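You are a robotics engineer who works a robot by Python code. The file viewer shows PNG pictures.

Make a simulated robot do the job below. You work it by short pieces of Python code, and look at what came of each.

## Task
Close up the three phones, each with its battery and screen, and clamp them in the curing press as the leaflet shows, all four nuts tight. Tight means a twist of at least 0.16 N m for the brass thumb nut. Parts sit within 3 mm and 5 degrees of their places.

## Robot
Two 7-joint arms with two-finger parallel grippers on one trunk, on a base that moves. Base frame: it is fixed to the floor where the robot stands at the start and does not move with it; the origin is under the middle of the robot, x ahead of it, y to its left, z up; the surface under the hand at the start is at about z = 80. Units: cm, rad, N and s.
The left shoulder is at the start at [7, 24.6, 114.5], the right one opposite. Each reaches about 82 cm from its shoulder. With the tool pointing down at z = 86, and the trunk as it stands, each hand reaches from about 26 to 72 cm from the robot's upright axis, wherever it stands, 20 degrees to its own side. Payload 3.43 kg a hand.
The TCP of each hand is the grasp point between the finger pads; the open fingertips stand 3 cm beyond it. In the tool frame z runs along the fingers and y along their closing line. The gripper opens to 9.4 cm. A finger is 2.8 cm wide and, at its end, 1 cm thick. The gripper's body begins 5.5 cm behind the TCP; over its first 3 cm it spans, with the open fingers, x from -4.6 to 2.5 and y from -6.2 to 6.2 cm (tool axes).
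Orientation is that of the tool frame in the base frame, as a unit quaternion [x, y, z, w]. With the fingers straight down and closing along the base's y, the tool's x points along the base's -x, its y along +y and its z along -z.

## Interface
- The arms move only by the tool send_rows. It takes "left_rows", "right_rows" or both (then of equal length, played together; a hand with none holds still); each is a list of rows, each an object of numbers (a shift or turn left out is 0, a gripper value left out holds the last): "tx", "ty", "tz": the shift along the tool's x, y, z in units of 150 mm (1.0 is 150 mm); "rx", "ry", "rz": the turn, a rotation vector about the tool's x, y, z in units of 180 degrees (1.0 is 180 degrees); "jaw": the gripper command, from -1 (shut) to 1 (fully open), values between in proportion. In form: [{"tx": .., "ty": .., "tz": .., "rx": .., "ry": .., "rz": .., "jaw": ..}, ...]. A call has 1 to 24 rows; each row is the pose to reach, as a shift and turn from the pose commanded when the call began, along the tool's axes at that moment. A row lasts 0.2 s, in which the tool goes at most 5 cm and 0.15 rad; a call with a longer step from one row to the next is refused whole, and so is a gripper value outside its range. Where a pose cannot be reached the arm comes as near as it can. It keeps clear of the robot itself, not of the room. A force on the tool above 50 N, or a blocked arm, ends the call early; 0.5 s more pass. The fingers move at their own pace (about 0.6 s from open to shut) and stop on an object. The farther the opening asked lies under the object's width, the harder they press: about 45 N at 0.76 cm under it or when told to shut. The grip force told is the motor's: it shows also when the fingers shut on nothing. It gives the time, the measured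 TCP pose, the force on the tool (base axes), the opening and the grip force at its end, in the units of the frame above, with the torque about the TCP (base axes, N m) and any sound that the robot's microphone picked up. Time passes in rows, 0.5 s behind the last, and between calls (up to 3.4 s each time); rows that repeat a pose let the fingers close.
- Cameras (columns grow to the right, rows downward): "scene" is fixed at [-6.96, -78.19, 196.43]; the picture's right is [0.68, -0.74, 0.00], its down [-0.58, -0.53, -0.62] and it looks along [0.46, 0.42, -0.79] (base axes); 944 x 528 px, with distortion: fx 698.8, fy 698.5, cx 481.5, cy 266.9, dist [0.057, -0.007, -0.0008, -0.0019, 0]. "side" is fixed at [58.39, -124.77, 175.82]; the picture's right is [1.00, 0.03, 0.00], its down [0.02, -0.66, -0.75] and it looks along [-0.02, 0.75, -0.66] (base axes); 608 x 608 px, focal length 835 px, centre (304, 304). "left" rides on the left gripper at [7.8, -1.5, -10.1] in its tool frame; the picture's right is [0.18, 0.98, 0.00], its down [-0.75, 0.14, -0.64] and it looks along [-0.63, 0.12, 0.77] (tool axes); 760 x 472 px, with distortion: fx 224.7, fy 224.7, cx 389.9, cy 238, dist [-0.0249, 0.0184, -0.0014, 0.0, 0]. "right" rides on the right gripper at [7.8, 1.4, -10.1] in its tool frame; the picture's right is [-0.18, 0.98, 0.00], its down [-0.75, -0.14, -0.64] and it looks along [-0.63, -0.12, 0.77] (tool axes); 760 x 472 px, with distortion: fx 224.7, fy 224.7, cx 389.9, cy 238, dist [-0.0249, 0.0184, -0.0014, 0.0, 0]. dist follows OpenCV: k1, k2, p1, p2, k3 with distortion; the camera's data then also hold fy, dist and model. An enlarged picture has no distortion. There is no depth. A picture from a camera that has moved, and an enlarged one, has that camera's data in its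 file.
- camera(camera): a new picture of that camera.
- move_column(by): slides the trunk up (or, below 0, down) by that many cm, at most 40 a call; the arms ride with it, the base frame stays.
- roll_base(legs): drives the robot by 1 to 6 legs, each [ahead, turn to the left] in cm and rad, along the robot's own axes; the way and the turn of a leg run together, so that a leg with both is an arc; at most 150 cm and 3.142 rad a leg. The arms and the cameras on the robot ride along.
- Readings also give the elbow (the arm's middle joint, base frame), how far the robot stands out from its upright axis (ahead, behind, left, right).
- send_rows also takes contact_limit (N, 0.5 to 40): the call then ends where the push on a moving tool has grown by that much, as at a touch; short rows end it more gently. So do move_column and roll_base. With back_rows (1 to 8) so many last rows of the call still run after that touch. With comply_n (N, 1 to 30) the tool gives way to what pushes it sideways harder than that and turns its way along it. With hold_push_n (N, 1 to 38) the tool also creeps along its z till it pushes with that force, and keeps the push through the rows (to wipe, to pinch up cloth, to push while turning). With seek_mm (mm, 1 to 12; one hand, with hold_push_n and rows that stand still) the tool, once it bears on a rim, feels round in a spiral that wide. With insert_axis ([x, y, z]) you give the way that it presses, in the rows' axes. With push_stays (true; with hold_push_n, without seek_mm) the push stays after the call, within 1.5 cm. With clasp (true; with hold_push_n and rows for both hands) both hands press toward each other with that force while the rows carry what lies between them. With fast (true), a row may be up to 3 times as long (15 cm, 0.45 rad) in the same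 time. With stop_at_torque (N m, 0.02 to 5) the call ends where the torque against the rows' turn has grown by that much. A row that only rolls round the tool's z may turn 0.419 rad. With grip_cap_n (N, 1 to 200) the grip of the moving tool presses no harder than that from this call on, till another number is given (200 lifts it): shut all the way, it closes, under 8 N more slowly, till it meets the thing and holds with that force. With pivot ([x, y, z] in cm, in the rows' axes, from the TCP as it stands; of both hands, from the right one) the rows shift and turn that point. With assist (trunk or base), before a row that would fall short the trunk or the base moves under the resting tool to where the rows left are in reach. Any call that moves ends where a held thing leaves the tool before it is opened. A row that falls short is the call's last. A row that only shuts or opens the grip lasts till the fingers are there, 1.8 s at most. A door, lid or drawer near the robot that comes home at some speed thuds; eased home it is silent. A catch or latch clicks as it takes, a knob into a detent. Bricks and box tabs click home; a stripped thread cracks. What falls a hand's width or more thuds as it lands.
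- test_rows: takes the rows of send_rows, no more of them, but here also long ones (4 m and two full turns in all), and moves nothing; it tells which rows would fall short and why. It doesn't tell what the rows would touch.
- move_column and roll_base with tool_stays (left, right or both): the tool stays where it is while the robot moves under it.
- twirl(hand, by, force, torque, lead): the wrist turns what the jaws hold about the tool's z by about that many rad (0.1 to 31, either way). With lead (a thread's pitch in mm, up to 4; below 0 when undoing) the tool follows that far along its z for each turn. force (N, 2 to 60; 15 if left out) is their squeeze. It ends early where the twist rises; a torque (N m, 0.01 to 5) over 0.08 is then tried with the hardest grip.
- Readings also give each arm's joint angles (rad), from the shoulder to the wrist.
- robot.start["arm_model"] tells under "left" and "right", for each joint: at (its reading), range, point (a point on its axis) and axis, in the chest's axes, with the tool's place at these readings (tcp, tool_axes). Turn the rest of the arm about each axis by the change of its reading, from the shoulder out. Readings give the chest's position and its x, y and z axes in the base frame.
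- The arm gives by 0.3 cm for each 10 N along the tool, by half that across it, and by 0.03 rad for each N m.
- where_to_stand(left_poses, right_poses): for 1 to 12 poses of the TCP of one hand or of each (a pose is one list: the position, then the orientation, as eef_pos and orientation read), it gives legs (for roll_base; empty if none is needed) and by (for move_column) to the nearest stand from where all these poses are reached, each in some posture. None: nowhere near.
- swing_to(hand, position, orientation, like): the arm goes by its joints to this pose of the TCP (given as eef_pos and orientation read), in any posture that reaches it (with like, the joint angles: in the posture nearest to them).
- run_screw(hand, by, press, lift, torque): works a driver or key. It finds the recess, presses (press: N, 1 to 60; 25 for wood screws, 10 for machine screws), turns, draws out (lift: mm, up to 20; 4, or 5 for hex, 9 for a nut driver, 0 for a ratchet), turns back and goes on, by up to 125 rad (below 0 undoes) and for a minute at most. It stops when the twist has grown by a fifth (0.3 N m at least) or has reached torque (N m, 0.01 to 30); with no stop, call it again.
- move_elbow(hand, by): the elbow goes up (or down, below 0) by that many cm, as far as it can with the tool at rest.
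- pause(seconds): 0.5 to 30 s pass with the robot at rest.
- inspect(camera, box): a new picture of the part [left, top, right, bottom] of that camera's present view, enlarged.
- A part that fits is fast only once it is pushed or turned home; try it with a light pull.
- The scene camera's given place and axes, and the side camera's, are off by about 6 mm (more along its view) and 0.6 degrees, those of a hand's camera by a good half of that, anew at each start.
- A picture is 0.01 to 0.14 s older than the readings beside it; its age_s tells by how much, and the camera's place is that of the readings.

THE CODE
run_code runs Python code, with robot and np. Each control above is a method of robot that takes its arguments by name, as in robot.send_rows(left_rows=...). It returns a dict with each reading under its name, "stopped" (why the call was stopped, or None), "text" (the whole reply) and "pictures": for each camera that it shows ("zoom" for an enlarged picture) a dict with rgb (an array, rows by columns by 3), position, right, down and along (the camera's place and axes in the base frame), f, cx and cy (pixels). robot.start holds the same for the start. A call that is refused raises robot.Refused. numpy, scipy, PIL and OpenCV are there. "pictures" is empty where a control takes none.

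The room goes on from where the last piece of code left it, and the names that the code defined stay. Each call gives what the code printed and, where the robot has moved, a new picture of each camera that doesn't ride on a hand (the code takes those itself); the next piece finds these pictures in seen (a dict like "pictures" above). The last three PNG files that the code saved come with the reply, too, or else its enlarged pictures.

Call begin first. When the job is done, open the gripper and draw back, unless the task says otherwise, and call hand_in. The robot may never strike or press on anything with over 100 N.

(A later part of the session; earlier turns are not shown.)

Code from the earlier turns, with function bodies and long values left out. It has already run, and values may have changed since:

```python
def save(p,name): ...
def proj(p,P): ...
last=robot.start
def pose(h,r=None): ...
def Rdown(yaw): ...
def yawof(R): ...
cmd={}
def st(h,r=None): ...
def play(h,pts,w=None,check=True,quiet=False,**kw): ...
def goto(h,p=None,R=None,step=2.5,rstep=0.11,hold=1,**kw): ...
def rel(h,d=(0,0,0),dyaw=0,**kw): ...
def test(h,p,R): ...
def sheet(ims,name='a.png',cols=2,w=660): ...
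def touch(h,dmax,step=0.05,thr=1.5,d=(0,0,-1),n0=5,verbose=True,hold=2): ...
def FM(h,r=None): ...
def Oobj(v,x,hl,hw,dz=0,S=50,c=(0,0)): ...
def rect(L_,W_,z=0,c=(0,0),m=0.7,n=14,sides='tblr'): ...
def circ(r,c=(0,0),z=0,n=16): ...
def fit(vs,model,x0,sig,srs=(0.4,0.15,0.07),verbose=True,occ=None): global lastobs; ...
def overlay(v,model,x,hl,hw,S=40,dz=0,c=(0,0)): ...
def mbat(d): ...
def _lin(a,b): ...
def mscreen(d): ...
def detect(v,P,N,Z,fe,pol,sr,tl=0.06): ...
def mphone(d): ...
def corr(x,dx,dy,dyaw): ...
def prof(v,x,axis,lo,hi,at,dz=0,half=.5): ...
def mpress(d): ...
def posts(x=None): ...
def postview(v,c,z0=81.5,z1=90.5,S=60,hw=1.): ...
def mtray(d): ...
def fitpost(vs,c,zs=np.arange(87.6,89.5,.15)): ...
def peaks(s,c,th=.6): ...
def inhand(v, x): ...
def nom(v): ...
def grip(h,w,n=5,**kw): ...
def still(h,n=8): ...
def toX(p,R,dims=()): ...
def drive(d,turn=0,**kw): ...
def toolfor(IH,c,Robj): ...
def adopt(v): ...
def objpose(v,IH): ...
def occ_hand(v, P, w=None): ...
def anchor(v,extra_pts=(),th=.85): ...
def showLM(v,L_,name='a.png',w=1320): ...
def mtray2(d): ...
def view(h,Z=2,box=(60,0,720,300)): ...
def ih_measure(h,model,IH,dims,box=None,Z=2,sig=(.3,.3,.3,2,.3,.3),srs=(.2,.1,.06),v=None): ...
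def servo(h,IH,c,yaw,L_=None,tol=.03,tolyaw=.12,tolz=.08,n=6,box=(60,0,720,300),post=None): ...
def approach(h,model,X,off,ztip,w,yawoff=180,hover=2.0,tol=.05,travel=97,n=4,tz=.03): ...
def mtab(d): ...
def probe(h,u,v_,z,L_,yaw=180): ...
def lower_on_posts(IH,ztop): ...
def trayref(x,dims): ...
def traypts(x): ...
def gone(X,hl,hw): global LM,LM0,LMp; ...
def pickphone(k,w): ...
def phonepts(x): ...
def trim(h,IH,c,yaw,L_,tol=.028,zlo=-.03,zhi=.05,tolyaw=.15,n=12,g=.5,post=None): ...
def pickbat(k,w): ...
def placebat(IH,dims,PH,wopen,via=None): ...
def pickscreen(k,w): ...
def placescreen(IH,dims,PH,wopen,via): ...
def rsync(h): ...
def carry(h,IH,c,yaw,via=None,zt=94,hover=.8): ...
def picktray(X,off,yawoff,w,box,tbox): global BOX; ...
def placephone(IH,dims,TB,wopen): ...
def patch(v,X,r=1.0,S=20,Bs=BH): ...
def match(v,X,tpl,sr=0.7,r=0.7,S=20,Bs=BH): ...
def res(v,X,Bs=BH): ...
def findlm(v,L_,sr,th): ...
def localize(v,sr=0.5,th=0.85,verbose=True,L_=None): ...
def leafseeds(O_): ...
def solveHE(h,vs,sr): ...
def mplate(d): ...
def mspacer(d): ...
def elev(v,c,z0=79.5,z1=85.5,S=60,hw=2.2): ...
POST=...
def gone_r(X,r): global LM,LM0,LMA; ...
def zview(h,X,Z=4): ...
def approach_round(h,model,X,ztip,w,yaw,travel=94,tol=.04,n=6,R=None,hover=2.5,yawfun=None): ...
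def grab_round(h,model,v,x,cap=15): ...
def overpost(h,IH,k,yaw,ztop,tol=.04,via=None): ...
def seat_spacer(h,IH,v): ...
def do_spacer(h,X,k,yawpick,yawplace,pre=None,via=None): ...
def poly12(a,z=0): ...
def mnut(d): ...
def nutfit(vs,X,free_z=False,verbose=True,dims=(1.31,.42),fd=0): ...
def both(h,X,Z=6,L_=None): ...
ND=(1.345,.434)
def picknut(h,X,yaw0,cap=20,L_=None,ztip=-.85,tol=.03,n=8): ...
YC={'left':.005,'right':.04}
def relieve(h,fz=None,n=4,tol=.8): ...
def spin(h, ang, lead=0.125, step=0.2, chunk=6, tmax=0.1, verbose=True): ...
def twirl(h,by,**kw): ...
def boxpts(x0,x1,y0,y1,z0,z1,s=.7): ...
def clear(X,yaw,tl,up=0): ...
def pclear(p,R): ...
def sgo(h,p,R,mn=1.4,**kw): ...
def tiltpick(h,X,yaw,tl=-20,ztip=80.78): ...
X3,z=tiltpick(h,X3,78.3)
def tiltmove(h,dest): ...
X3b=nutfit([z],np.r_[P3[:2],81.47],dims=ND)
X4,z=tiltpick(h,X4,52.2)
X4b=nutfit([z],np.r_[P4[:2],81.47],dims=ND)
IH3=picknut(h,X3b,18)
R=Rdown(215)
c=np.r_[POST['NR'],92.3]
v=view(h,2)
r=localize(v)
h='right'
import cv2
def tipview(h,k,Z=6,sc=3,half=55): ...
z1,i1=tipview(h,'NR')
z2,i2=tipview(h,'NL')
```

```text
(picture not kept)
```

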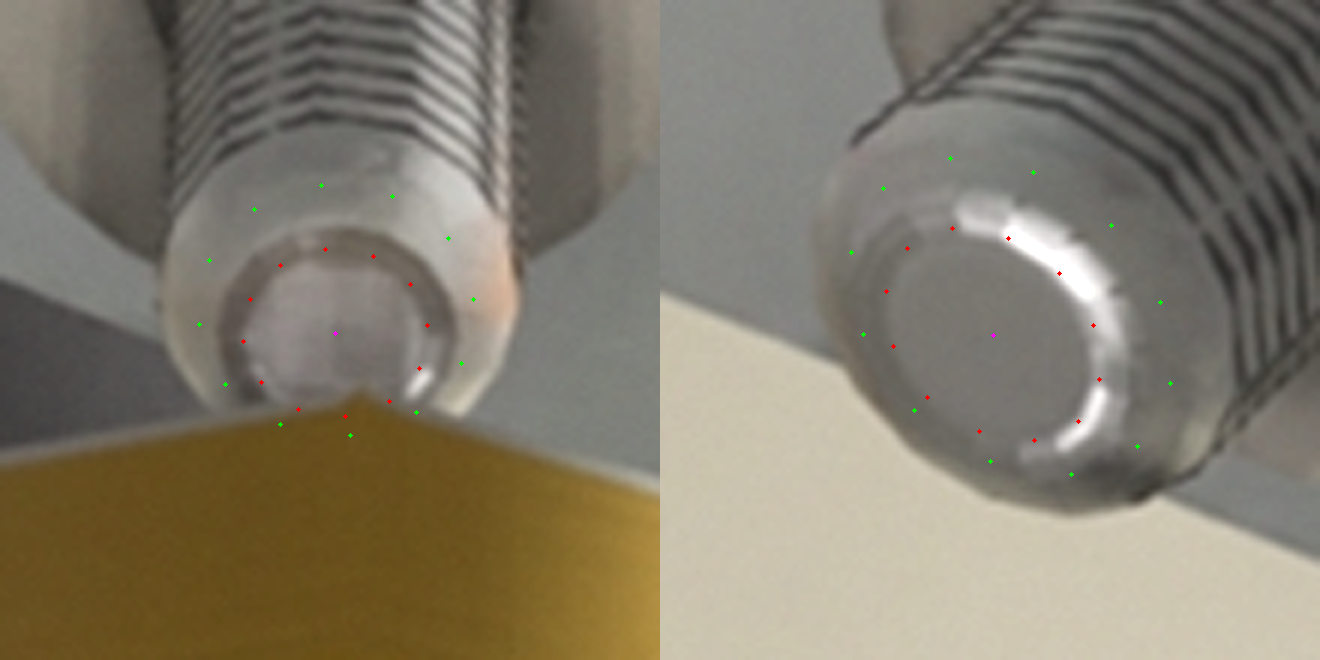

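```python
h='right'
goto(h,np.r_[POST['NR'],91.6]-cmd[h][1]@IH3[0],step=.6,hold=3,quiet=True)
hit,log=touch(h,1.6,0.06,2.5,verbose=False); print(hit); print(log.round(2)); st(h)
relieve(h,3)
z=zview(h,np.r_[POST['NR'],90.3],5); save(z,'a.png')
```

```text
True
[[93.46 -0.11  0.22  0.1   0.05 -0.02  0.01]
 [93.4   0.13  0.25 -0.23  0.01 -0.04  0.05]
 [93.34 -0.34  0.45 -0.17  0.   -0.02  0.04]
 [93.28  0.17  0.19 -0.42 -0.03 -0.01  0.06]
 [93.22  0.22  0.21 -0.12  0.   -0.05  0.02]
 [93.16 -0.15  0.37 -0.26 -0.    0.01  0.03]
 [93.1   0.01  0.3   0.15  0.02  0.    0.05]
 [93.04  0.02  0.45 -0.08 -0.02 -0.01  0.05]
 [92.98  0.34  0.24 -0.16 -0.01 -0.04  0.02]
 [92.92  0.27  0.01  0.21 -0.01 -0.06  0.  ]
 [92.86 -0.04 -0.21 -0.73 -0.02 -0.03  0.01]
 [92.8   0.33  0.3  -0.31 -0.   -0.04 -0.01]
 [92.74 -0.08 -0.01 -0.01 -0.    0.02  0.05]
 [92.68 -0.46  0.74 -0.46 -0.   -0.04  0.04]
 [92.62  0.32  0.3   0.26  0.   -0.01  0.01]
 [92.56 -0.07  0.16 -0.44  0.02 -0.01  0.03]
 [92.5   0.28  0.19 -0.8  -0.   -0.04  0.05]
 [92.44  0.13  0.42  0.09 -0.   -0.03  0.05]
 [92.38 -0.11 -0.03 -0.66 -0.02 -0.05  0.02]
 [92.32  0.3   0.1  -0.4   0.   -0.05  0.04]
 [92.26 -0.72  0.69 -0.88 -0.03 -0.03  0.05]
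 [92.2  -0.45  0.18 -0.96 -0.01 -0.01  0.05]
 [92.14 -0.7  -0.1   0.01 -0.07 -0.08  0.02]
 [92.08 -0.16 -0.16  2.94 -0.06 -0.06 -0.02]]
r t1640 cmd [50.   -1.66 92.08] err [0.01 0.07 0.1 ] yaw -145.30 tilt [0.21 0.09] F [ 0.4 -1.4  2.5] M [-0.05 -0.03 -0.06] w 2.6 g 16.6 elb [ 52. -35. 109.] q [ 1.43  0.1   1.63  1.82 -1.03 -2.02 -1.36] 
  F [-0.2 -0.7  2.8] M [-0.05 -0.01 -0.01]
at 1641 s; pictures: scene, side, z.png, a.png
```

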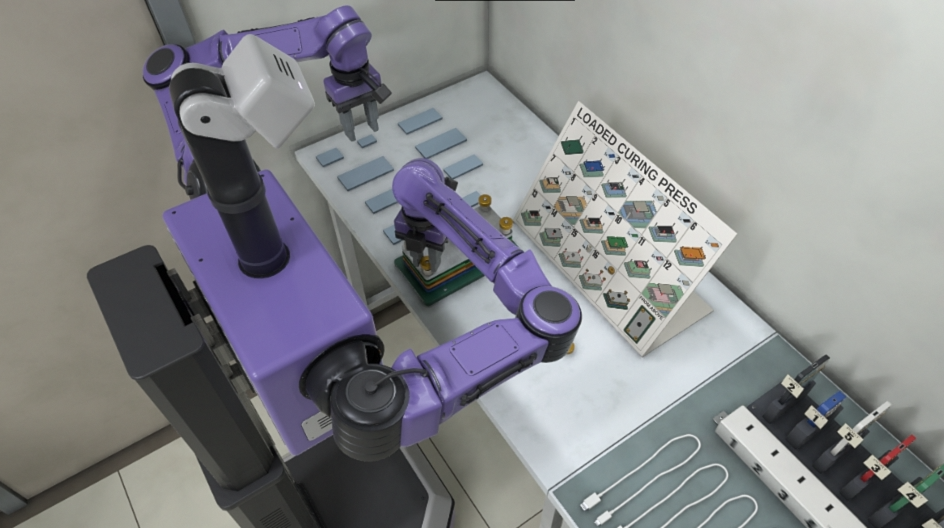

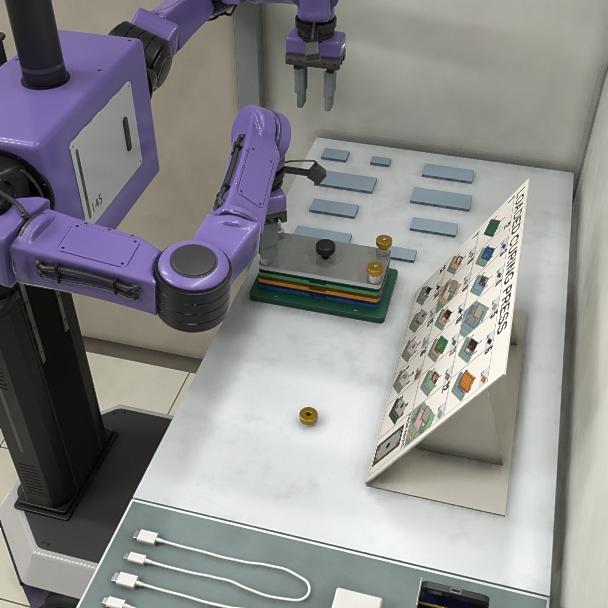

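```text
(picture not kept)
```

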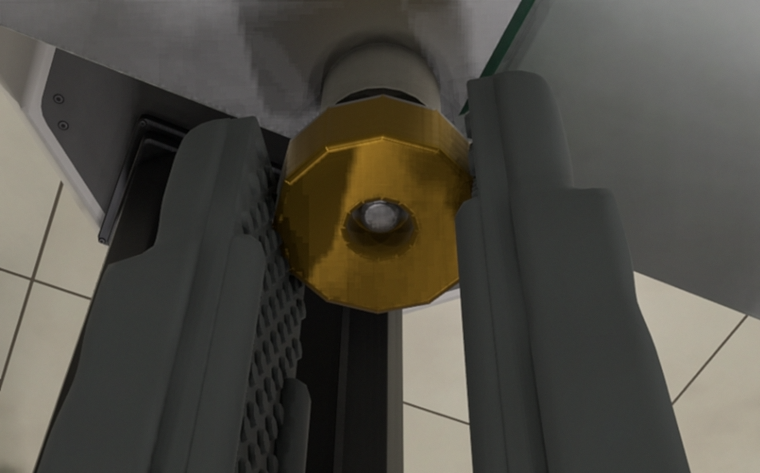

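```python
h='right'
r=spin(h,3.6)
rel(h,(0,0,.3),step=.1,hold=4,quiet=True,check=False); F,M=FM(h); print('pull',F,M)
relieve(h,0)
if F[2]<-2.5:
    tot=0
    for i in range(3):
        r=twirl(h,25,force=15,torque=.08,lead=1.25); tot+=r['fingers rolled']
        if r['stopped']: break
    print(tot)
z=zview(h,np.r_[POST['NR'],89.8],5); save(z,'a.png')
```

```text
1.2 z 92.13 F [-0.  -0.2  3.4] M [0.   0.04 0.  ] q7 -0.274 None
  2.4 z 92.15 F [-0.7 -0.2  4.4] M [ 0.01 -0.02  0.03] q7 0.799 None
  3.6 z 92.12 F [-1.  -0.1  4. ] M [-0.03  0.04  0.05] q7 1.84 None
pull [-1.23529568 -0.33770486 -6.26      ] [-0.0194474  -0.00466891 -0.05      ]
  F [ 0.2 -0.2  0.6] M [-0.    0.01 -0.01]
  + {'fingers rolled': 13.055, 'strokes': 5}
r t1717 cmd [49.97 -1.53 91.77] err [0. 0. 0.] yaw 160.87 tilt [ 0.09 -0.46] F [ 0.4 -0.   0.6] M [ 0.   -0.02 -0.02] w 3.98 g 0.0 elb [ 52. -35. 109.] q [ 1.44  0.1   1.61  1.82 -1.03 -2.01 -0.43] 
  + {'fingers rolled': 8.308, 'strokes': 5}
r t1757 cmd [49.96 -1.55 91.52] err [0. 0. 0.] yaw 103.50 tilt [ 0.44 -0.81] F [-0.3 -0.1 -0.1] M [ 0.01  0.02 -0.02] w 4.04 g 0.1 elb [ 51. -33. 120.] q [ 1.82  0.05  1.31  1.82 -0.94 -1.54  0.35] STOP:the twist at the wrist rose to the torque asked for
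21.363
at 1757 s; pictures: scene, side, z.png, a.png
```

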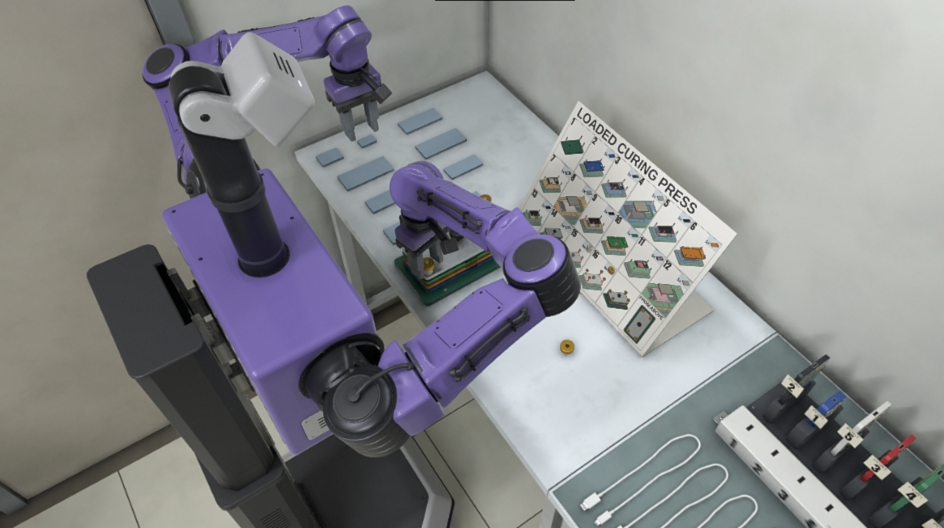

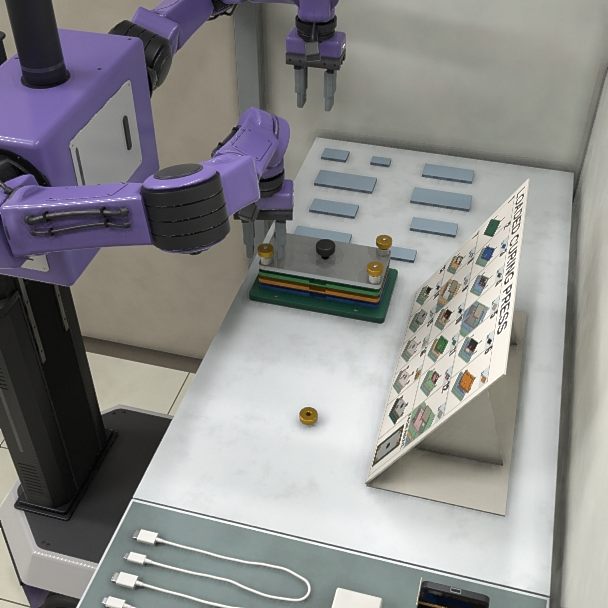

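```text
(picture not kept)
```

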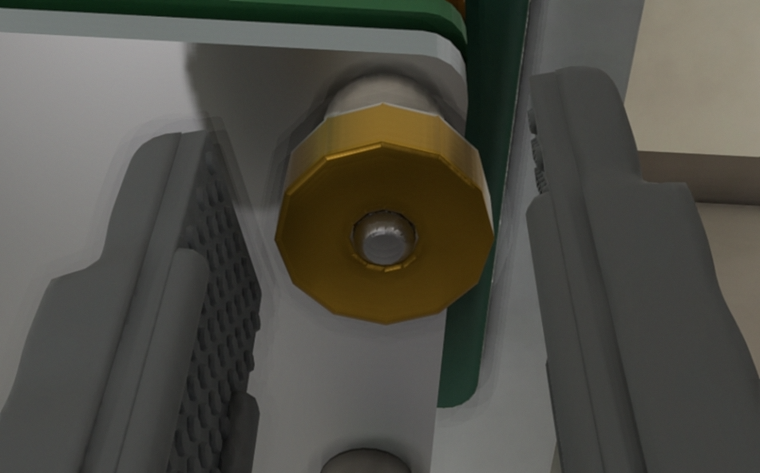

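```python
h='right'
goto(h,[50,-1.6,97],Rdown(103.5),step=1.2,quiet=True)
goto('left',[65,28,106],170,rstep=.13)
goto(h,[64.65,-28.2,96],53.5,quiet=True,w=3.9); rsync(h)
IH4=picknut(h,X4b,53)
```

```text
l t1762 cmd [ 65.  28. 106.] err [ 0.32  0.01 -0.06] yaw 170.32 tilt [-0.34 -0.01] F [-0.2  0.1  0.7] M [-0.01 -0.02  0.03] w 3.95 g 0.1 elb [ 34.  40. 122.] q [ 2.37  1.15  0.92  1.69  1.21  2.01 -0.39] 
yaw 53.5
few landmarks 1
  off [ 0.089  0.157 -1.31 ] yaw 0.4 lm None n 29
few landmarks 0
  off [-0.021 -0.005  0.024] yaw 0.4 lm None n 26
  inhand [0.016 0.03  1.976] n 23
r t1775 cmd [ 64.7  -28.05  85.51] err [-0.02 -0.09 -0.03] yaw 53.38 tilt [-0.16  0.03] F [-0.2 -0.  -0.6] M [0.01 0.   0.01] w 2.63 g 17.3 elb [ 46. -53. 117.] q [ 1.78  0.75  1.07  1.82 -1.1  -1.41  0.48]
at 1775 s; pictures: scene, side, z.png, a.png
```

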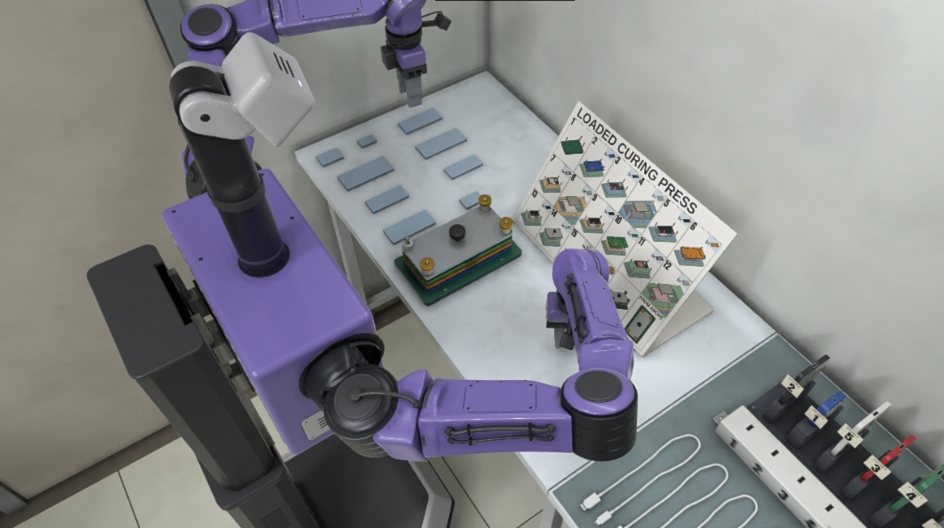

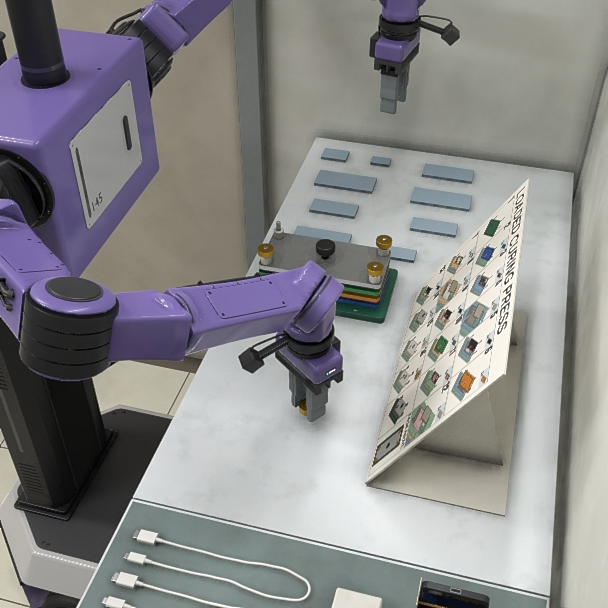

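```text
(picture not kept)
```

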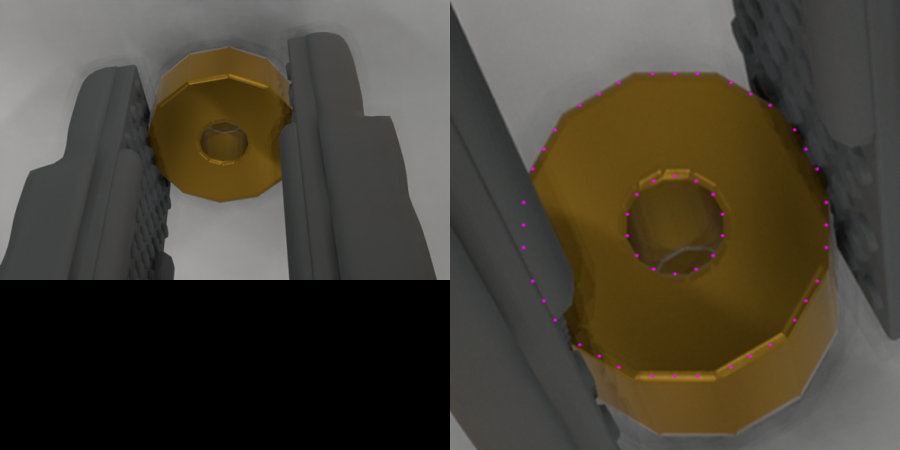

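```python
h='right'
rel(h,(0,0,12),step=2,quiet=True)
goto(h,[56,-8,97.5],140,quiet=True,rstep=.13)
print(test(h,[50,5.9,93.5],260))
R=Rdown(260); c=np.r_[POST['NL'],94.2]
goto(h,np.r_[(c-R@IH4[0])[:2],97.5],R,quiet=True,rstep=.13); rsync(h)
goto(h,c-R@IH4[0],R,step=1,hold=3)
v=view(h,2); r=localize(v)
if r is not None: print(objpose(v,IH4).round(3))
z1,i1=tipview(h,'NL')
sheet([i1,v['rgb']],w=660)
```

```text
every row is in reach
r t1787 cmd [50.    5.92 96.18] err [ 0.03 -0.01 -0.1 ] yaw -100.17 tilt [ 0.08 -0.08] F [-1.1 -0.5 -0.4] M [0.01 0.01 0.05] w 2.62 g 17.0 elb [ 51. -27. 109.] q [ 1.4  -0.18  1.74  1.53 -0.97 -2.2  -2.08] 
loc n 30 med px 0.10 dp [-0.012 -0.048 -0.121] drot [-0.03  0.    0.05]
[50.026  5.88  94.079 79.86  -0.052  0.084]
at 1787 s; pictures: scene, side, z.png, a.png
```

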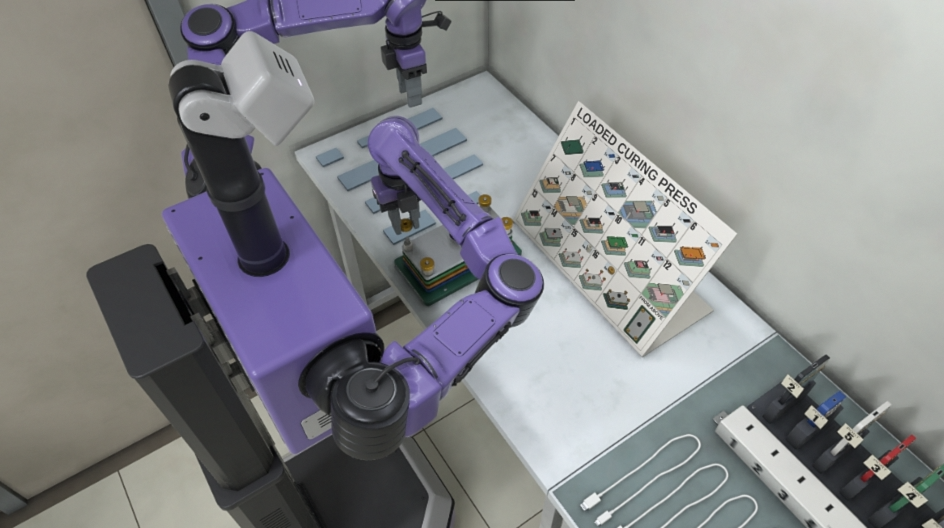

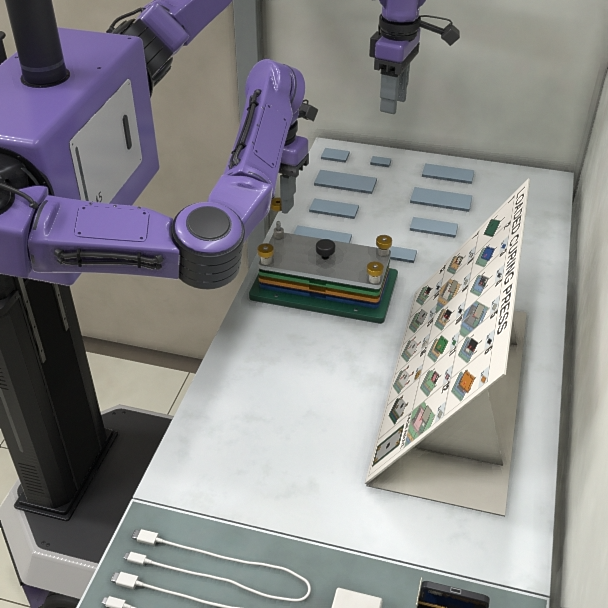

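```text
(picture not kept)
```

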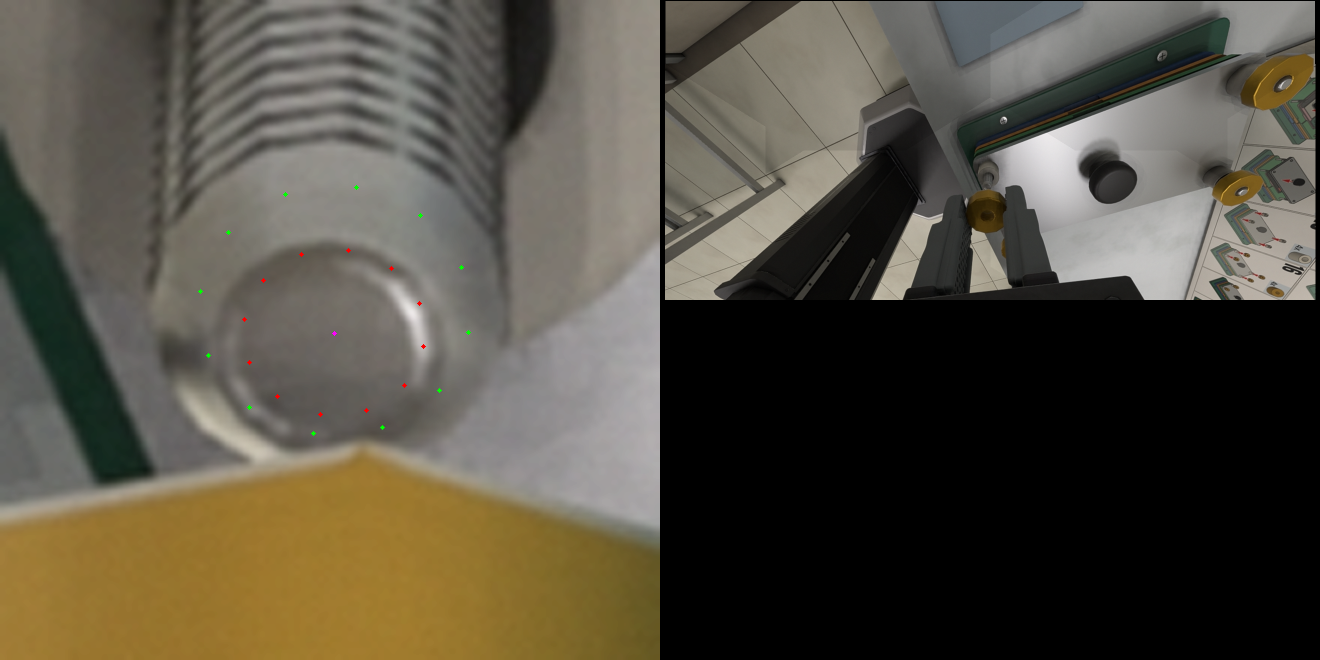

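```python
h='right'
goto(h,np.r_[POST['NL'],91.7]-cmd[h][1]@IH4[0]+[0,.02,0],step=.6,hold=3,quiet=True)
v=view(h,2); r=localize(v)
if r is not None: print(objpose(v,IH4).round(3))
hit,log=touch(h,1.7,0.06,2.5,verbose=False); print(hit); print(log[-12:].round(2)); st(h)
relieve(h,3)
v=view(h,2); r=localize(v)
if r is not None: print(objpose(v,IH4).round(3))
z=zview(h,np.r_[POST['NL'],90.3],5); save(z,'a.png')
```

```text
loc n 14 med px 0.10 dp [-0.003 -0.148 -0.215] drot [-0.05  0.01  0.08]
[50.037  5.797 91.485 79.872 -0.099  0.182]
True
[[92.84 -0.33  0.08  0.05  0.03  0.03  0.  ]
 [92.78  0.1   0.23 -0.23  0.02  0.04  0.01]
 [92.72 -0.39 -0.34 -0.18  0.02  0.   -0.03]
 [92.66 -0.06 -0.31  0.04  0.    0.03  0.03]
 [92.6  -0.06 -0.33  0.06  0.04  0.06  0.01]
 [92.54 -0.33 -0.82 -0.52  0.02  0.03 -0.02]
 [92.48  0.15 -0.44 -0.14  0.01  0.02 -0.02]
 [92.42 -0.11  0.15 -0.08 -0.03  0.07  0.01]
 [92.36 -0.12 -0.49 -0.45  0.    0.   -0.04]
 [92.3  -0.4  -0.64  0.94 -0.01  0.03 -0.02]
 [92.24 -0.34 -0.76  0.64  0.    0.04 -0.05]
 [92.18 -0.48 -0.59  3.09  0.    0.03 -0.03]]
r t1808 cmd [50.    5.94 92.18] err [-0.   -0.07 -0.04] yaw -100.33 tilt [ 0.   -0.16] F [-0.8 -1.   3.5] M [-0.01  0.01 -0.03] w 2.59 g 17.8 elb [ 50. -27. 107.] q [ 1.32 -0.17  1.71  1.53 -1.08 -2.16 -2.12] 
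  F [ 0.1 -0.6  2.9] M [-0.01 -0.   -0.03]
loc n 7 med px 0.09 dp [ 0.082 -0.098  0.   ] drot [-0.01 -0.    0.01]
[50.12   5.835 90.201 79.685  0.01   0.218]
at 1810 s; pictures: scene, side, z.png, a.png
```

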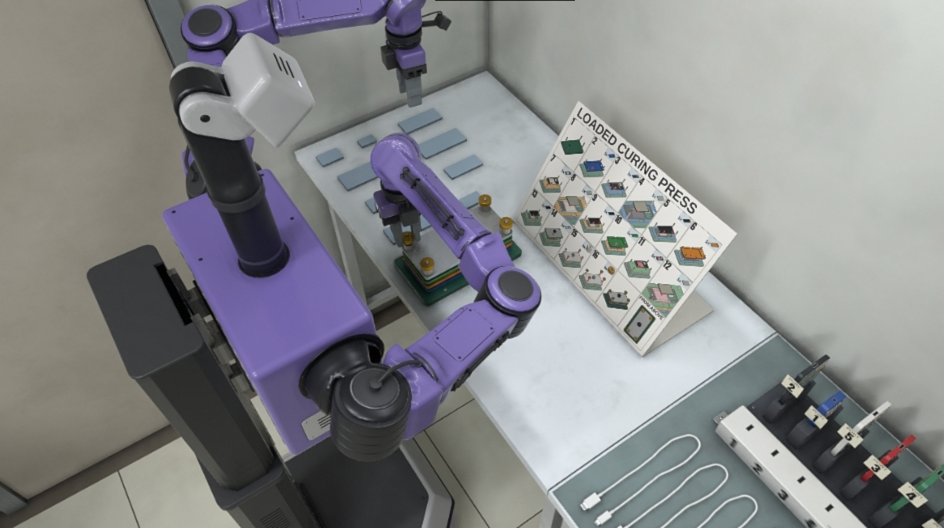

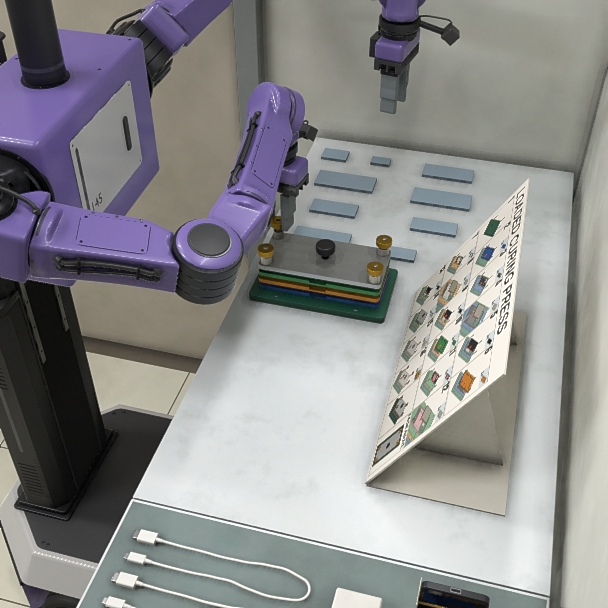

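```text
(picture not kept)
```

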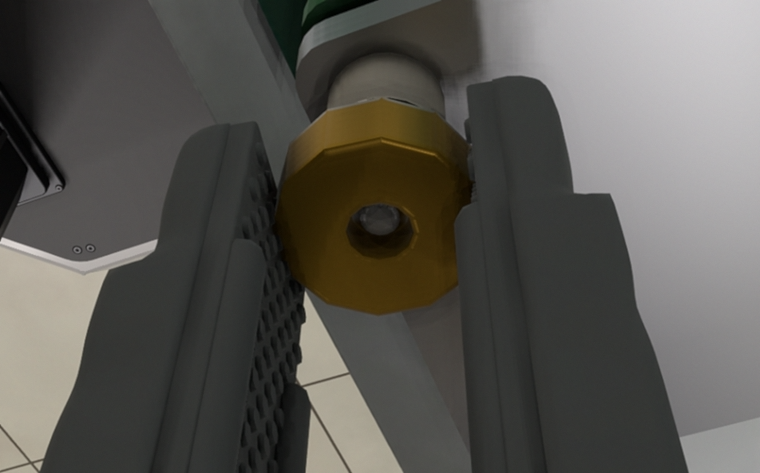

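```python
h='right'
r=spin(h,4.2)
rel(h,(0,0,.3),step=.1,hold=4,quiet=True,check=False); F,M=FM(h); print('pull',F,M)
relieve(h,0)
if F[2]<-2.5:
    tot=0
    for i in range(3):
        r=twirl(h,25,force=15,torque=.08,lead=1.25); tot+=r['fingers rolled']
        if r['stopped']: break
    print(tot)
z=zview(h,np.r_[POST['NL'],89.8],5); save(z,'a.png')
```

```text
1.2 z 92.10 F [0.9 2.  3.6] M [ 0.03 -0.    0.02] q7 -1.026 None
  2.4 z 92.21 F [ 0.8 -1.3  6.4] M [-0.03  0.01  0.01] q7 0.054 None
  3.6 z 92.18 F [-0.8  0.3  3.5] M [ 0.01 -0.01  0.03] q7 1.115 None
  4.2 z 92.17 F [-0.3  0.4  3.2] M [ 0.   -0.01  0.02] q7 1.609 None
pull [-1.01977333 -0.89272749 -5.13      ] [ 0.01672706 -0.02683664  0.        ]
  F [-0.5 -0.6  0.3] M [ 0.02  0.01 -0.02]
  + {'fingers rolled': 11.065, 'strokes': 14}
r t1882 cmd [50.05  5.85 91.74] err [0. 0. 0.] yaw 106.58 tilt [-0.17  0.63] F [-0.2  0.3  0.6] M [-0.02 -0.03 -0.02] w 3.93 g 0.1 elb [ 47. -25. 125.] q [ 2.08 -0.27  1.15  1.54 -0.64 -1.27  0.05] 
  + {'fingers rolled': 9.844, 'strokes': 11}
r t1944 cmd [50.    5.97 91.24] err [0. 0. 0.] yaw 141.03 tilt [0.66 0.32] F [0.5 0.5 0.4] M [0.02 0.01 0.01] w 3.93 g 0.0 elb [ 51. -27. 114.] q [ 1.64 -0.16  1.45  1.54 -0.98 -1.73 -0.24] STOP:the twist at the wrist rose to the torque asked for
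20.909
at 1944 s; pictures: scene, side, z.png, a.png
```

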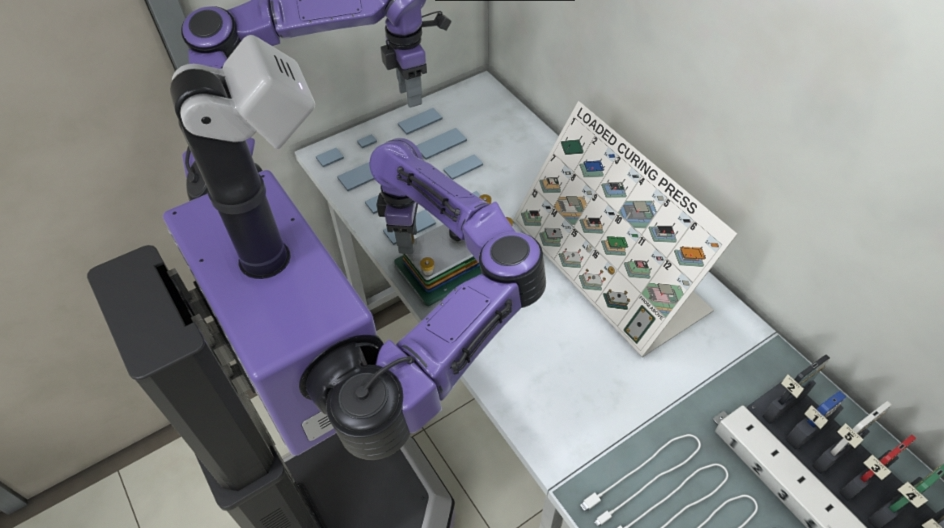

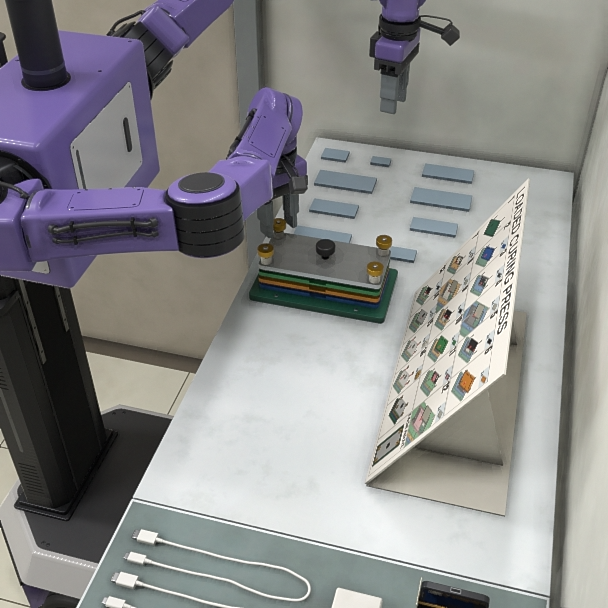

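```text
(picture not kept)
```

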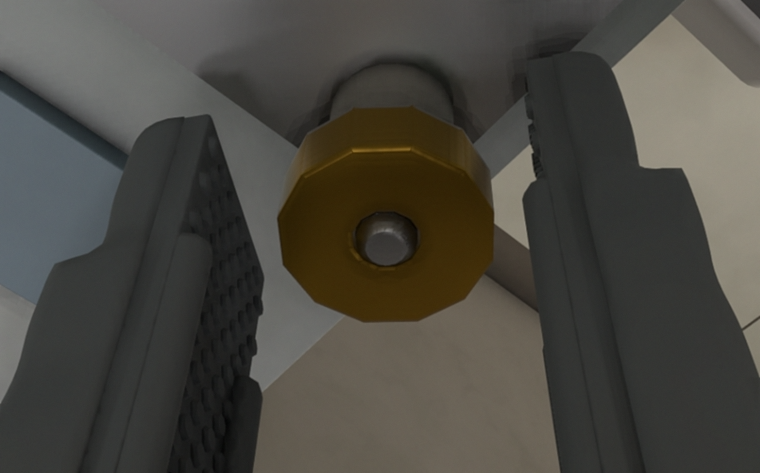

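```python
def Mz(h,n=3):
    m=[]
    for i in range(n):
        play(h,[cmd[h]]*2,check=False,quiet=True); m.append(FM(h)[1][2])
    return float(np.mean(m))
def nutnow(h,k,zt=89.8):
    z=zview(h,np.r_[POST[k],zt],6); x=nutfit([z],np.r_[POST[k],zt],dims=ND,verbose=False); return z,x
def onnut(h,k,yaw0):
    p=cmd[h][0]
    if np.linalg.norm(p[:2]-POST[k])>1:
        goto(h,[p[0],p[1],96],Rdown(yawof(cmd[h][1])),step=1.3,quiet=True)
        goto(h,np.r_[POST[k],96],yaw0,quiet=True,w=4.0); rsync(h)
        goto(h,np.r_[POST[k],93.2],yaw0,step=1.2,hold=3,quiet=True)
    else:
        goto(h,np.r_[POST[k],93.2],yaw0,step=.8,hold=3,quiet=True,w=4.0)
    rsync(h)
    z,x=nutnow(h,k); yaw=x[3]+30*round((yaw0-x[3])/30)
    goto(h,np.r_[x[:2],91.6],yaw,step=.6,hold=3,quiet=True,contact_limit=5)
    for i in range(2):
        z,x=nutnow(h,k); e=x[:2]-z['tp'][:2]-(z['tR']@[0,YC[h],0])[:2]; ey=(x[3]-yawof(z['tR'])+15)%30-15
        print('  off',e.round(2),'yaw %.1f'%ey,'nut yaw %.1f'%x[3])
        if abs(e).max()<.07: break
        rel(h,np.r_[e*.8,0],hold=3,quiet=True)
    return x
def tighten(h,k,yaw0,target=.25,step=1.5,maxn=40):
    x0=onnut(h,k,yaw0); m0=Mz(h,4)
    grip(h,0,n=8,grip_cap_n=40,quiet=True); relieve(h,0,tol=1.2); print('  zero %.3f'%m0,'w',last[h+'_gripper_width'],'g',last[h+'_gripper_force'])
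    y0=yawof(pose(h)[1]); m=Mz(h)-m0; log=[(0,round(m,3))]
    for i in range(maxn):
        if m>=target: break
        r=rel(h,(0,0,-.125*step/360),dyaw=-(step if m<target-.06 else step*.6),hold=2,quiet=True,check=False)
        m=Mz(h)-m0; log.append((round(float((y0-yawof(pose(h)[1])+180)%360-180),1),round(m,3)))
    print('  ',log); mf=Mz(h,5)-m0; print('  held %.3f'%mf); st(h)
    grip(h,4.0,n=5,quiet=True); z,x=nutnow(h,k); print('  nut turned %.1f (mod 30)'%((x0[3]-x[3]+3)%30-3)); save(z,'a.png')
    return mf
tighten('right','NL',141,target=.24)
```

```text
off [0.07 0.05] yaw 0.2 nut yaw 12.5
  F [-0.9 -0.9  0.2] M [0.03 0.01 0.11]
  zero -0.015 w 2.54 g 38.6
   [(0, 0.142), (1.3, 0.175), (2.9, 0.195), (3.8, 0.232), (4.8, 0.212), (5.3, 0.238), (6.5, 0.255)]
  held 0.235
r t1976 cmd [50.09  5.96 91.59] err [-0.01  0.02 -0.12] yaw 126.18 tilt [-0.19 -0.18] F [-1.6 -1.1  0.1] M [-0.01  0.03  0.23] w 2.54 g 38.4 elb [ 51. -27. 116.] q [ 1.68 -0.17  1.42  1.53 -0.94 -1.69 -0.  ] 
  nut turned 9.4 (mod 30)
at 1977 s; pictures: scene, side, z.png, a.png
```

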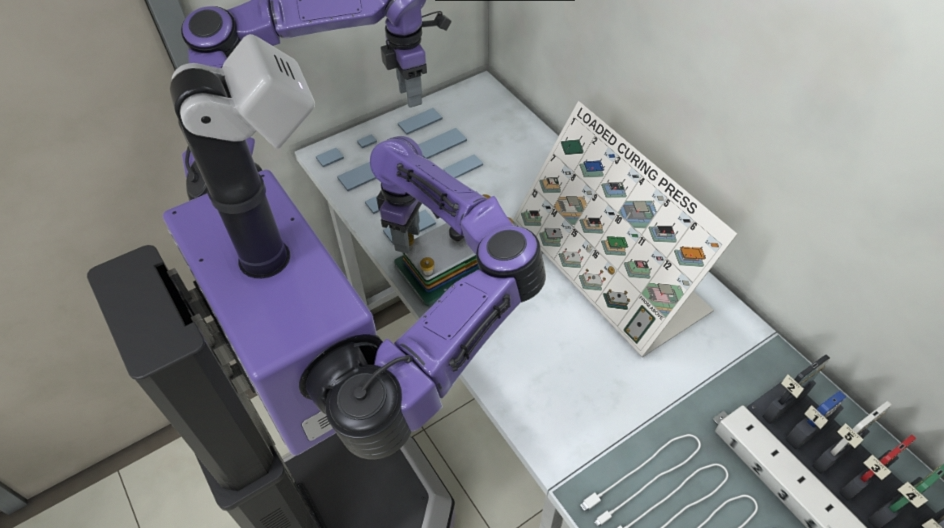

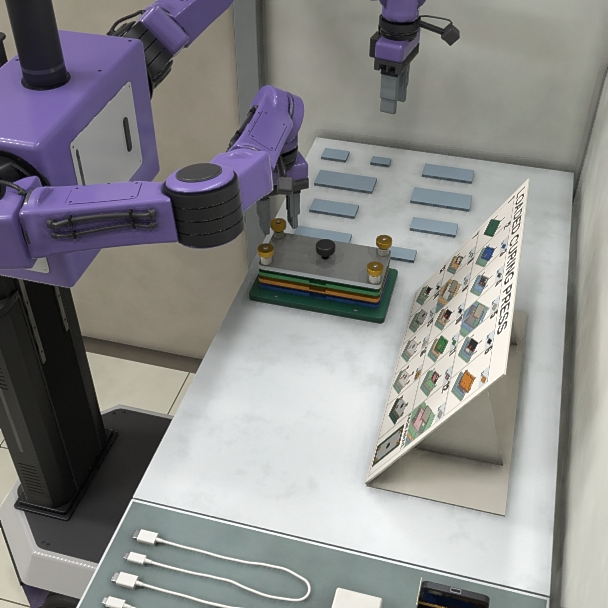

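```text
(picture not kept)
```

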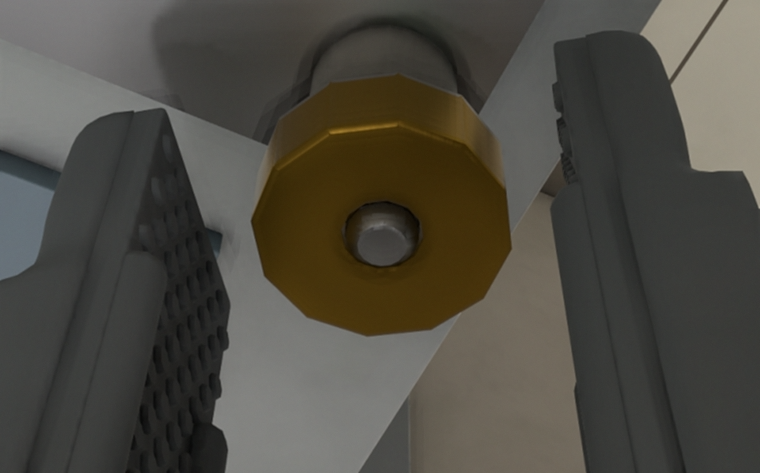

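```python
tighten('right','FR',110,target=.25)
```

```text
off [-0.    0.12] yaw 0.2 nut yaw 1.9
  off [-0.03  0.07] yaw 1.2 nut yaw 2.8
  F [-0.5 -1.   0.4] M [ 0.01  0.02 -0.02]
  zero 0.018 w 2.7 g 37.5
   [(0, -0.031), (1.1, 0.219), (1.6, 0.246), (2.8, 0.232), (3.8, 0.286)]
  held 0.251
r t2006 cmd [68.82 -1.48 91.6 ] err [-0.03 -0.12 -0.21] yaw 117.79 tilt [-0.14 -0.31] F [-1.2 -0.7  0.4] M [-0.    0.02  0.24] w 2.7 g 37.9 elb [ 52. -30. 114.] q [ 1.59 -0.07  1.44  1.06 -0.94 -1.77 -0.39] 
  nut turned 4.6 (mod 30)
at 2008 s; pictures: scene, side, z.png, a.png
```

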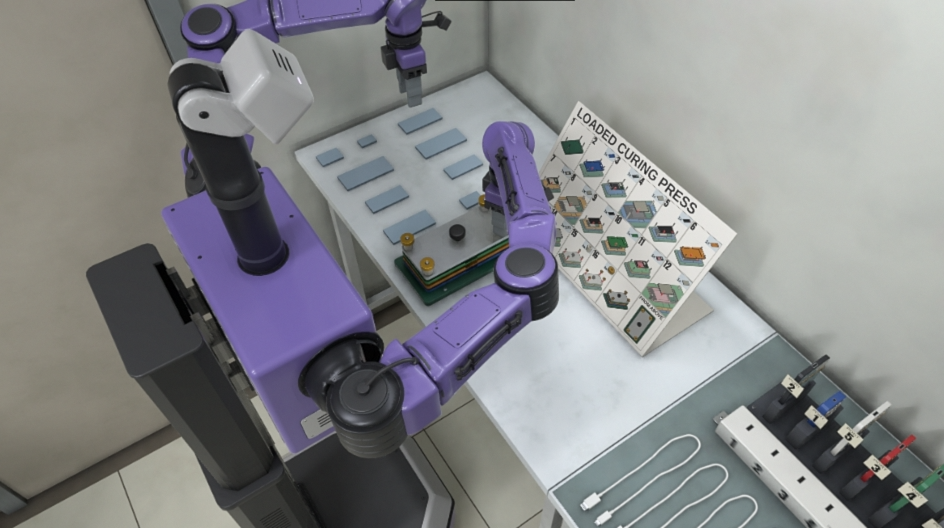

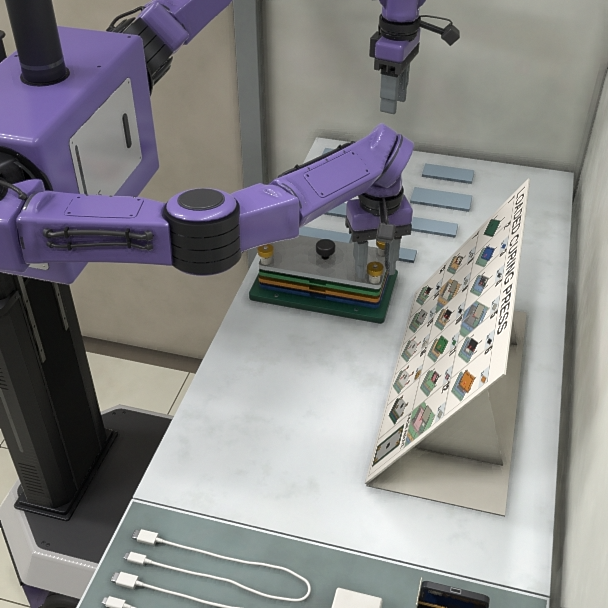

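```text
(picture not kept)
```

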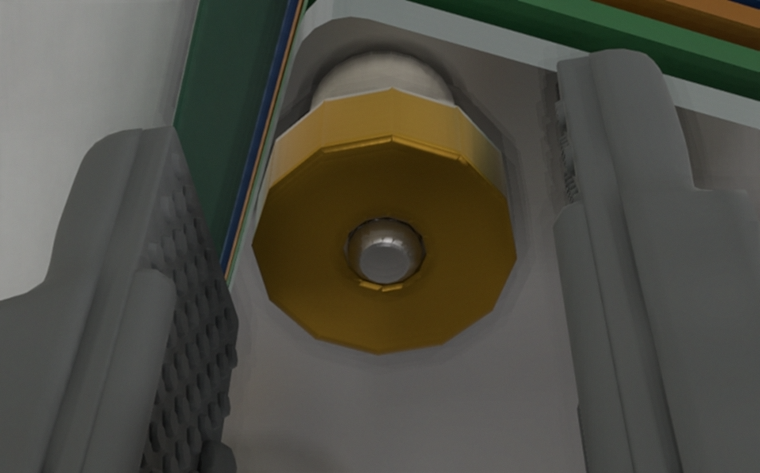

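```python
tighten('right','NR',120,target=.25)
print(test('right',np.r_[POST['FL'],91.6],120)); print(test('right',np.r_[POST['FL'],96],120))
```

```text
off [0.05 0.03] yaw 0.3 nut yaw 18.8
  F [-0.2 -0.   0.6] M [-0.    0.02  0.01]
  zero -0.013 w 2.68 g 37.8
   [(0, 0.022), (1.2, 0.233), (2.2, 0.253)]
  held 0.261
r t2031 cmd [50.06 -1.68 91.62] err [-0.02 -0.02  0.01] yaw 106.34 tilt [ 0.08 -0.31] F [0.  0.3 0.7] M [ 0.04 -0.01  0.26] w 2.68 g 38.0 elb [ 52. -34. 118.] q [ 1.72  0.08  1.36  1.82 -1.   -1.61  0.34] 
  nut turned 2.3 (mod 30)
every row is in reach
every row is in reach
at 2033 s; pictures: scene, side, z.png, a.png
```

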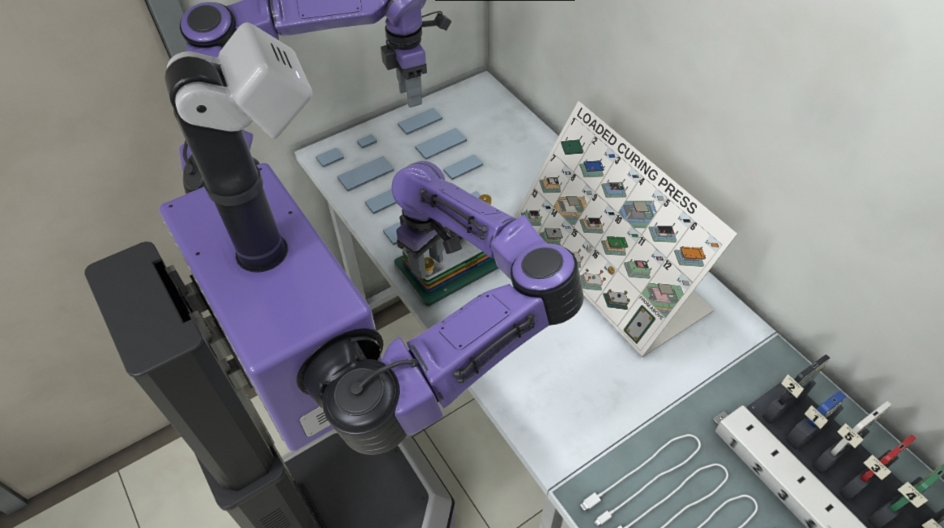

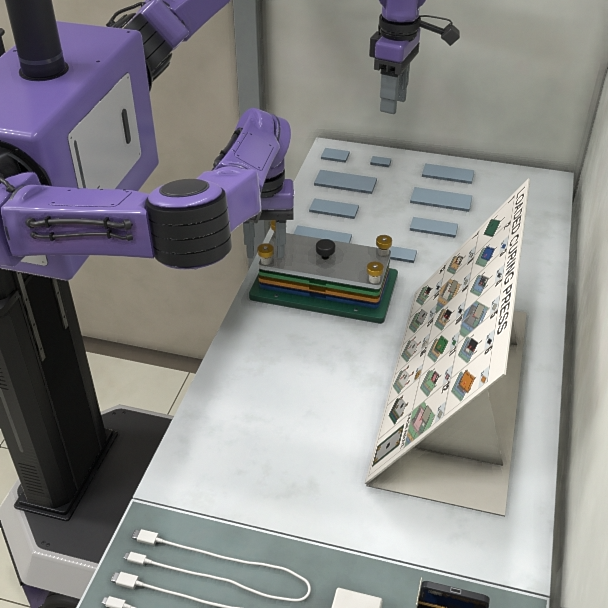

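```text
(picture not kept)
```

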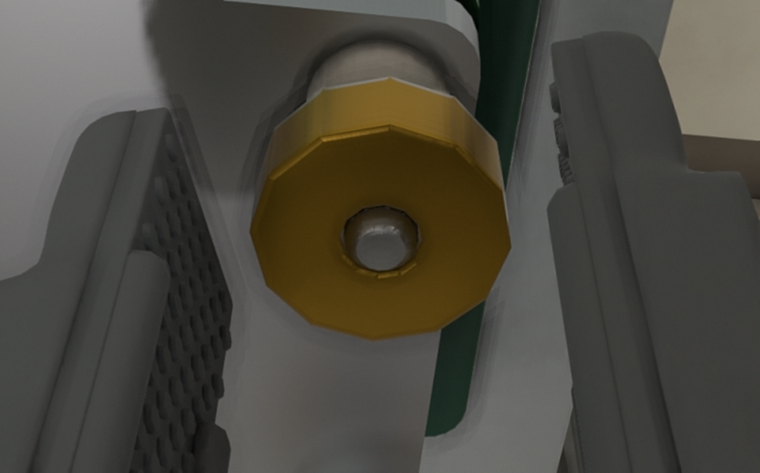

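```python
tighten('right','FL',120,target=.25)
```

```text
TEST: right hand would fall short: row 5 (row 5: joint 2 at its end (1 is at the shoulder); short by 0.4 cm and 0.0 rad; another posture of the arm reaches the last pose; with assist the robot looks for a place from which the rows are in reach)
Traceback (most recent call last):
  File "code127", line 26, in tighten
    x0=onnut(h,k,yaw0); m0=Mz(h,4)
  File "code127", line 13, in onnut
    goto(h,np.r_[POST[k],93.2],yaw0,step=1.2,hold=3,quiet=True)
    ~~~~^^^^^^^^^^^^^^^^^^^^^^^^^^^^^^^^^^^^^^^^^^^^^^^^^^^^^^^
  File "code12", line 33, in goto
    r=play(h,path(p0,R0,p,R,step,rstep)+[(p,R)]*hold,**kw)
  File "code12", line 21, in play
    if not testok(t): print('TEST:',t['text']); raise RuntimeError('unreachable')
                                                ^^^^^^^^^^^^^^^^^^^^^^^^^^^^^^^^^
RuntimeError: unreachable
at 2037 s; pictures: scene, side
```

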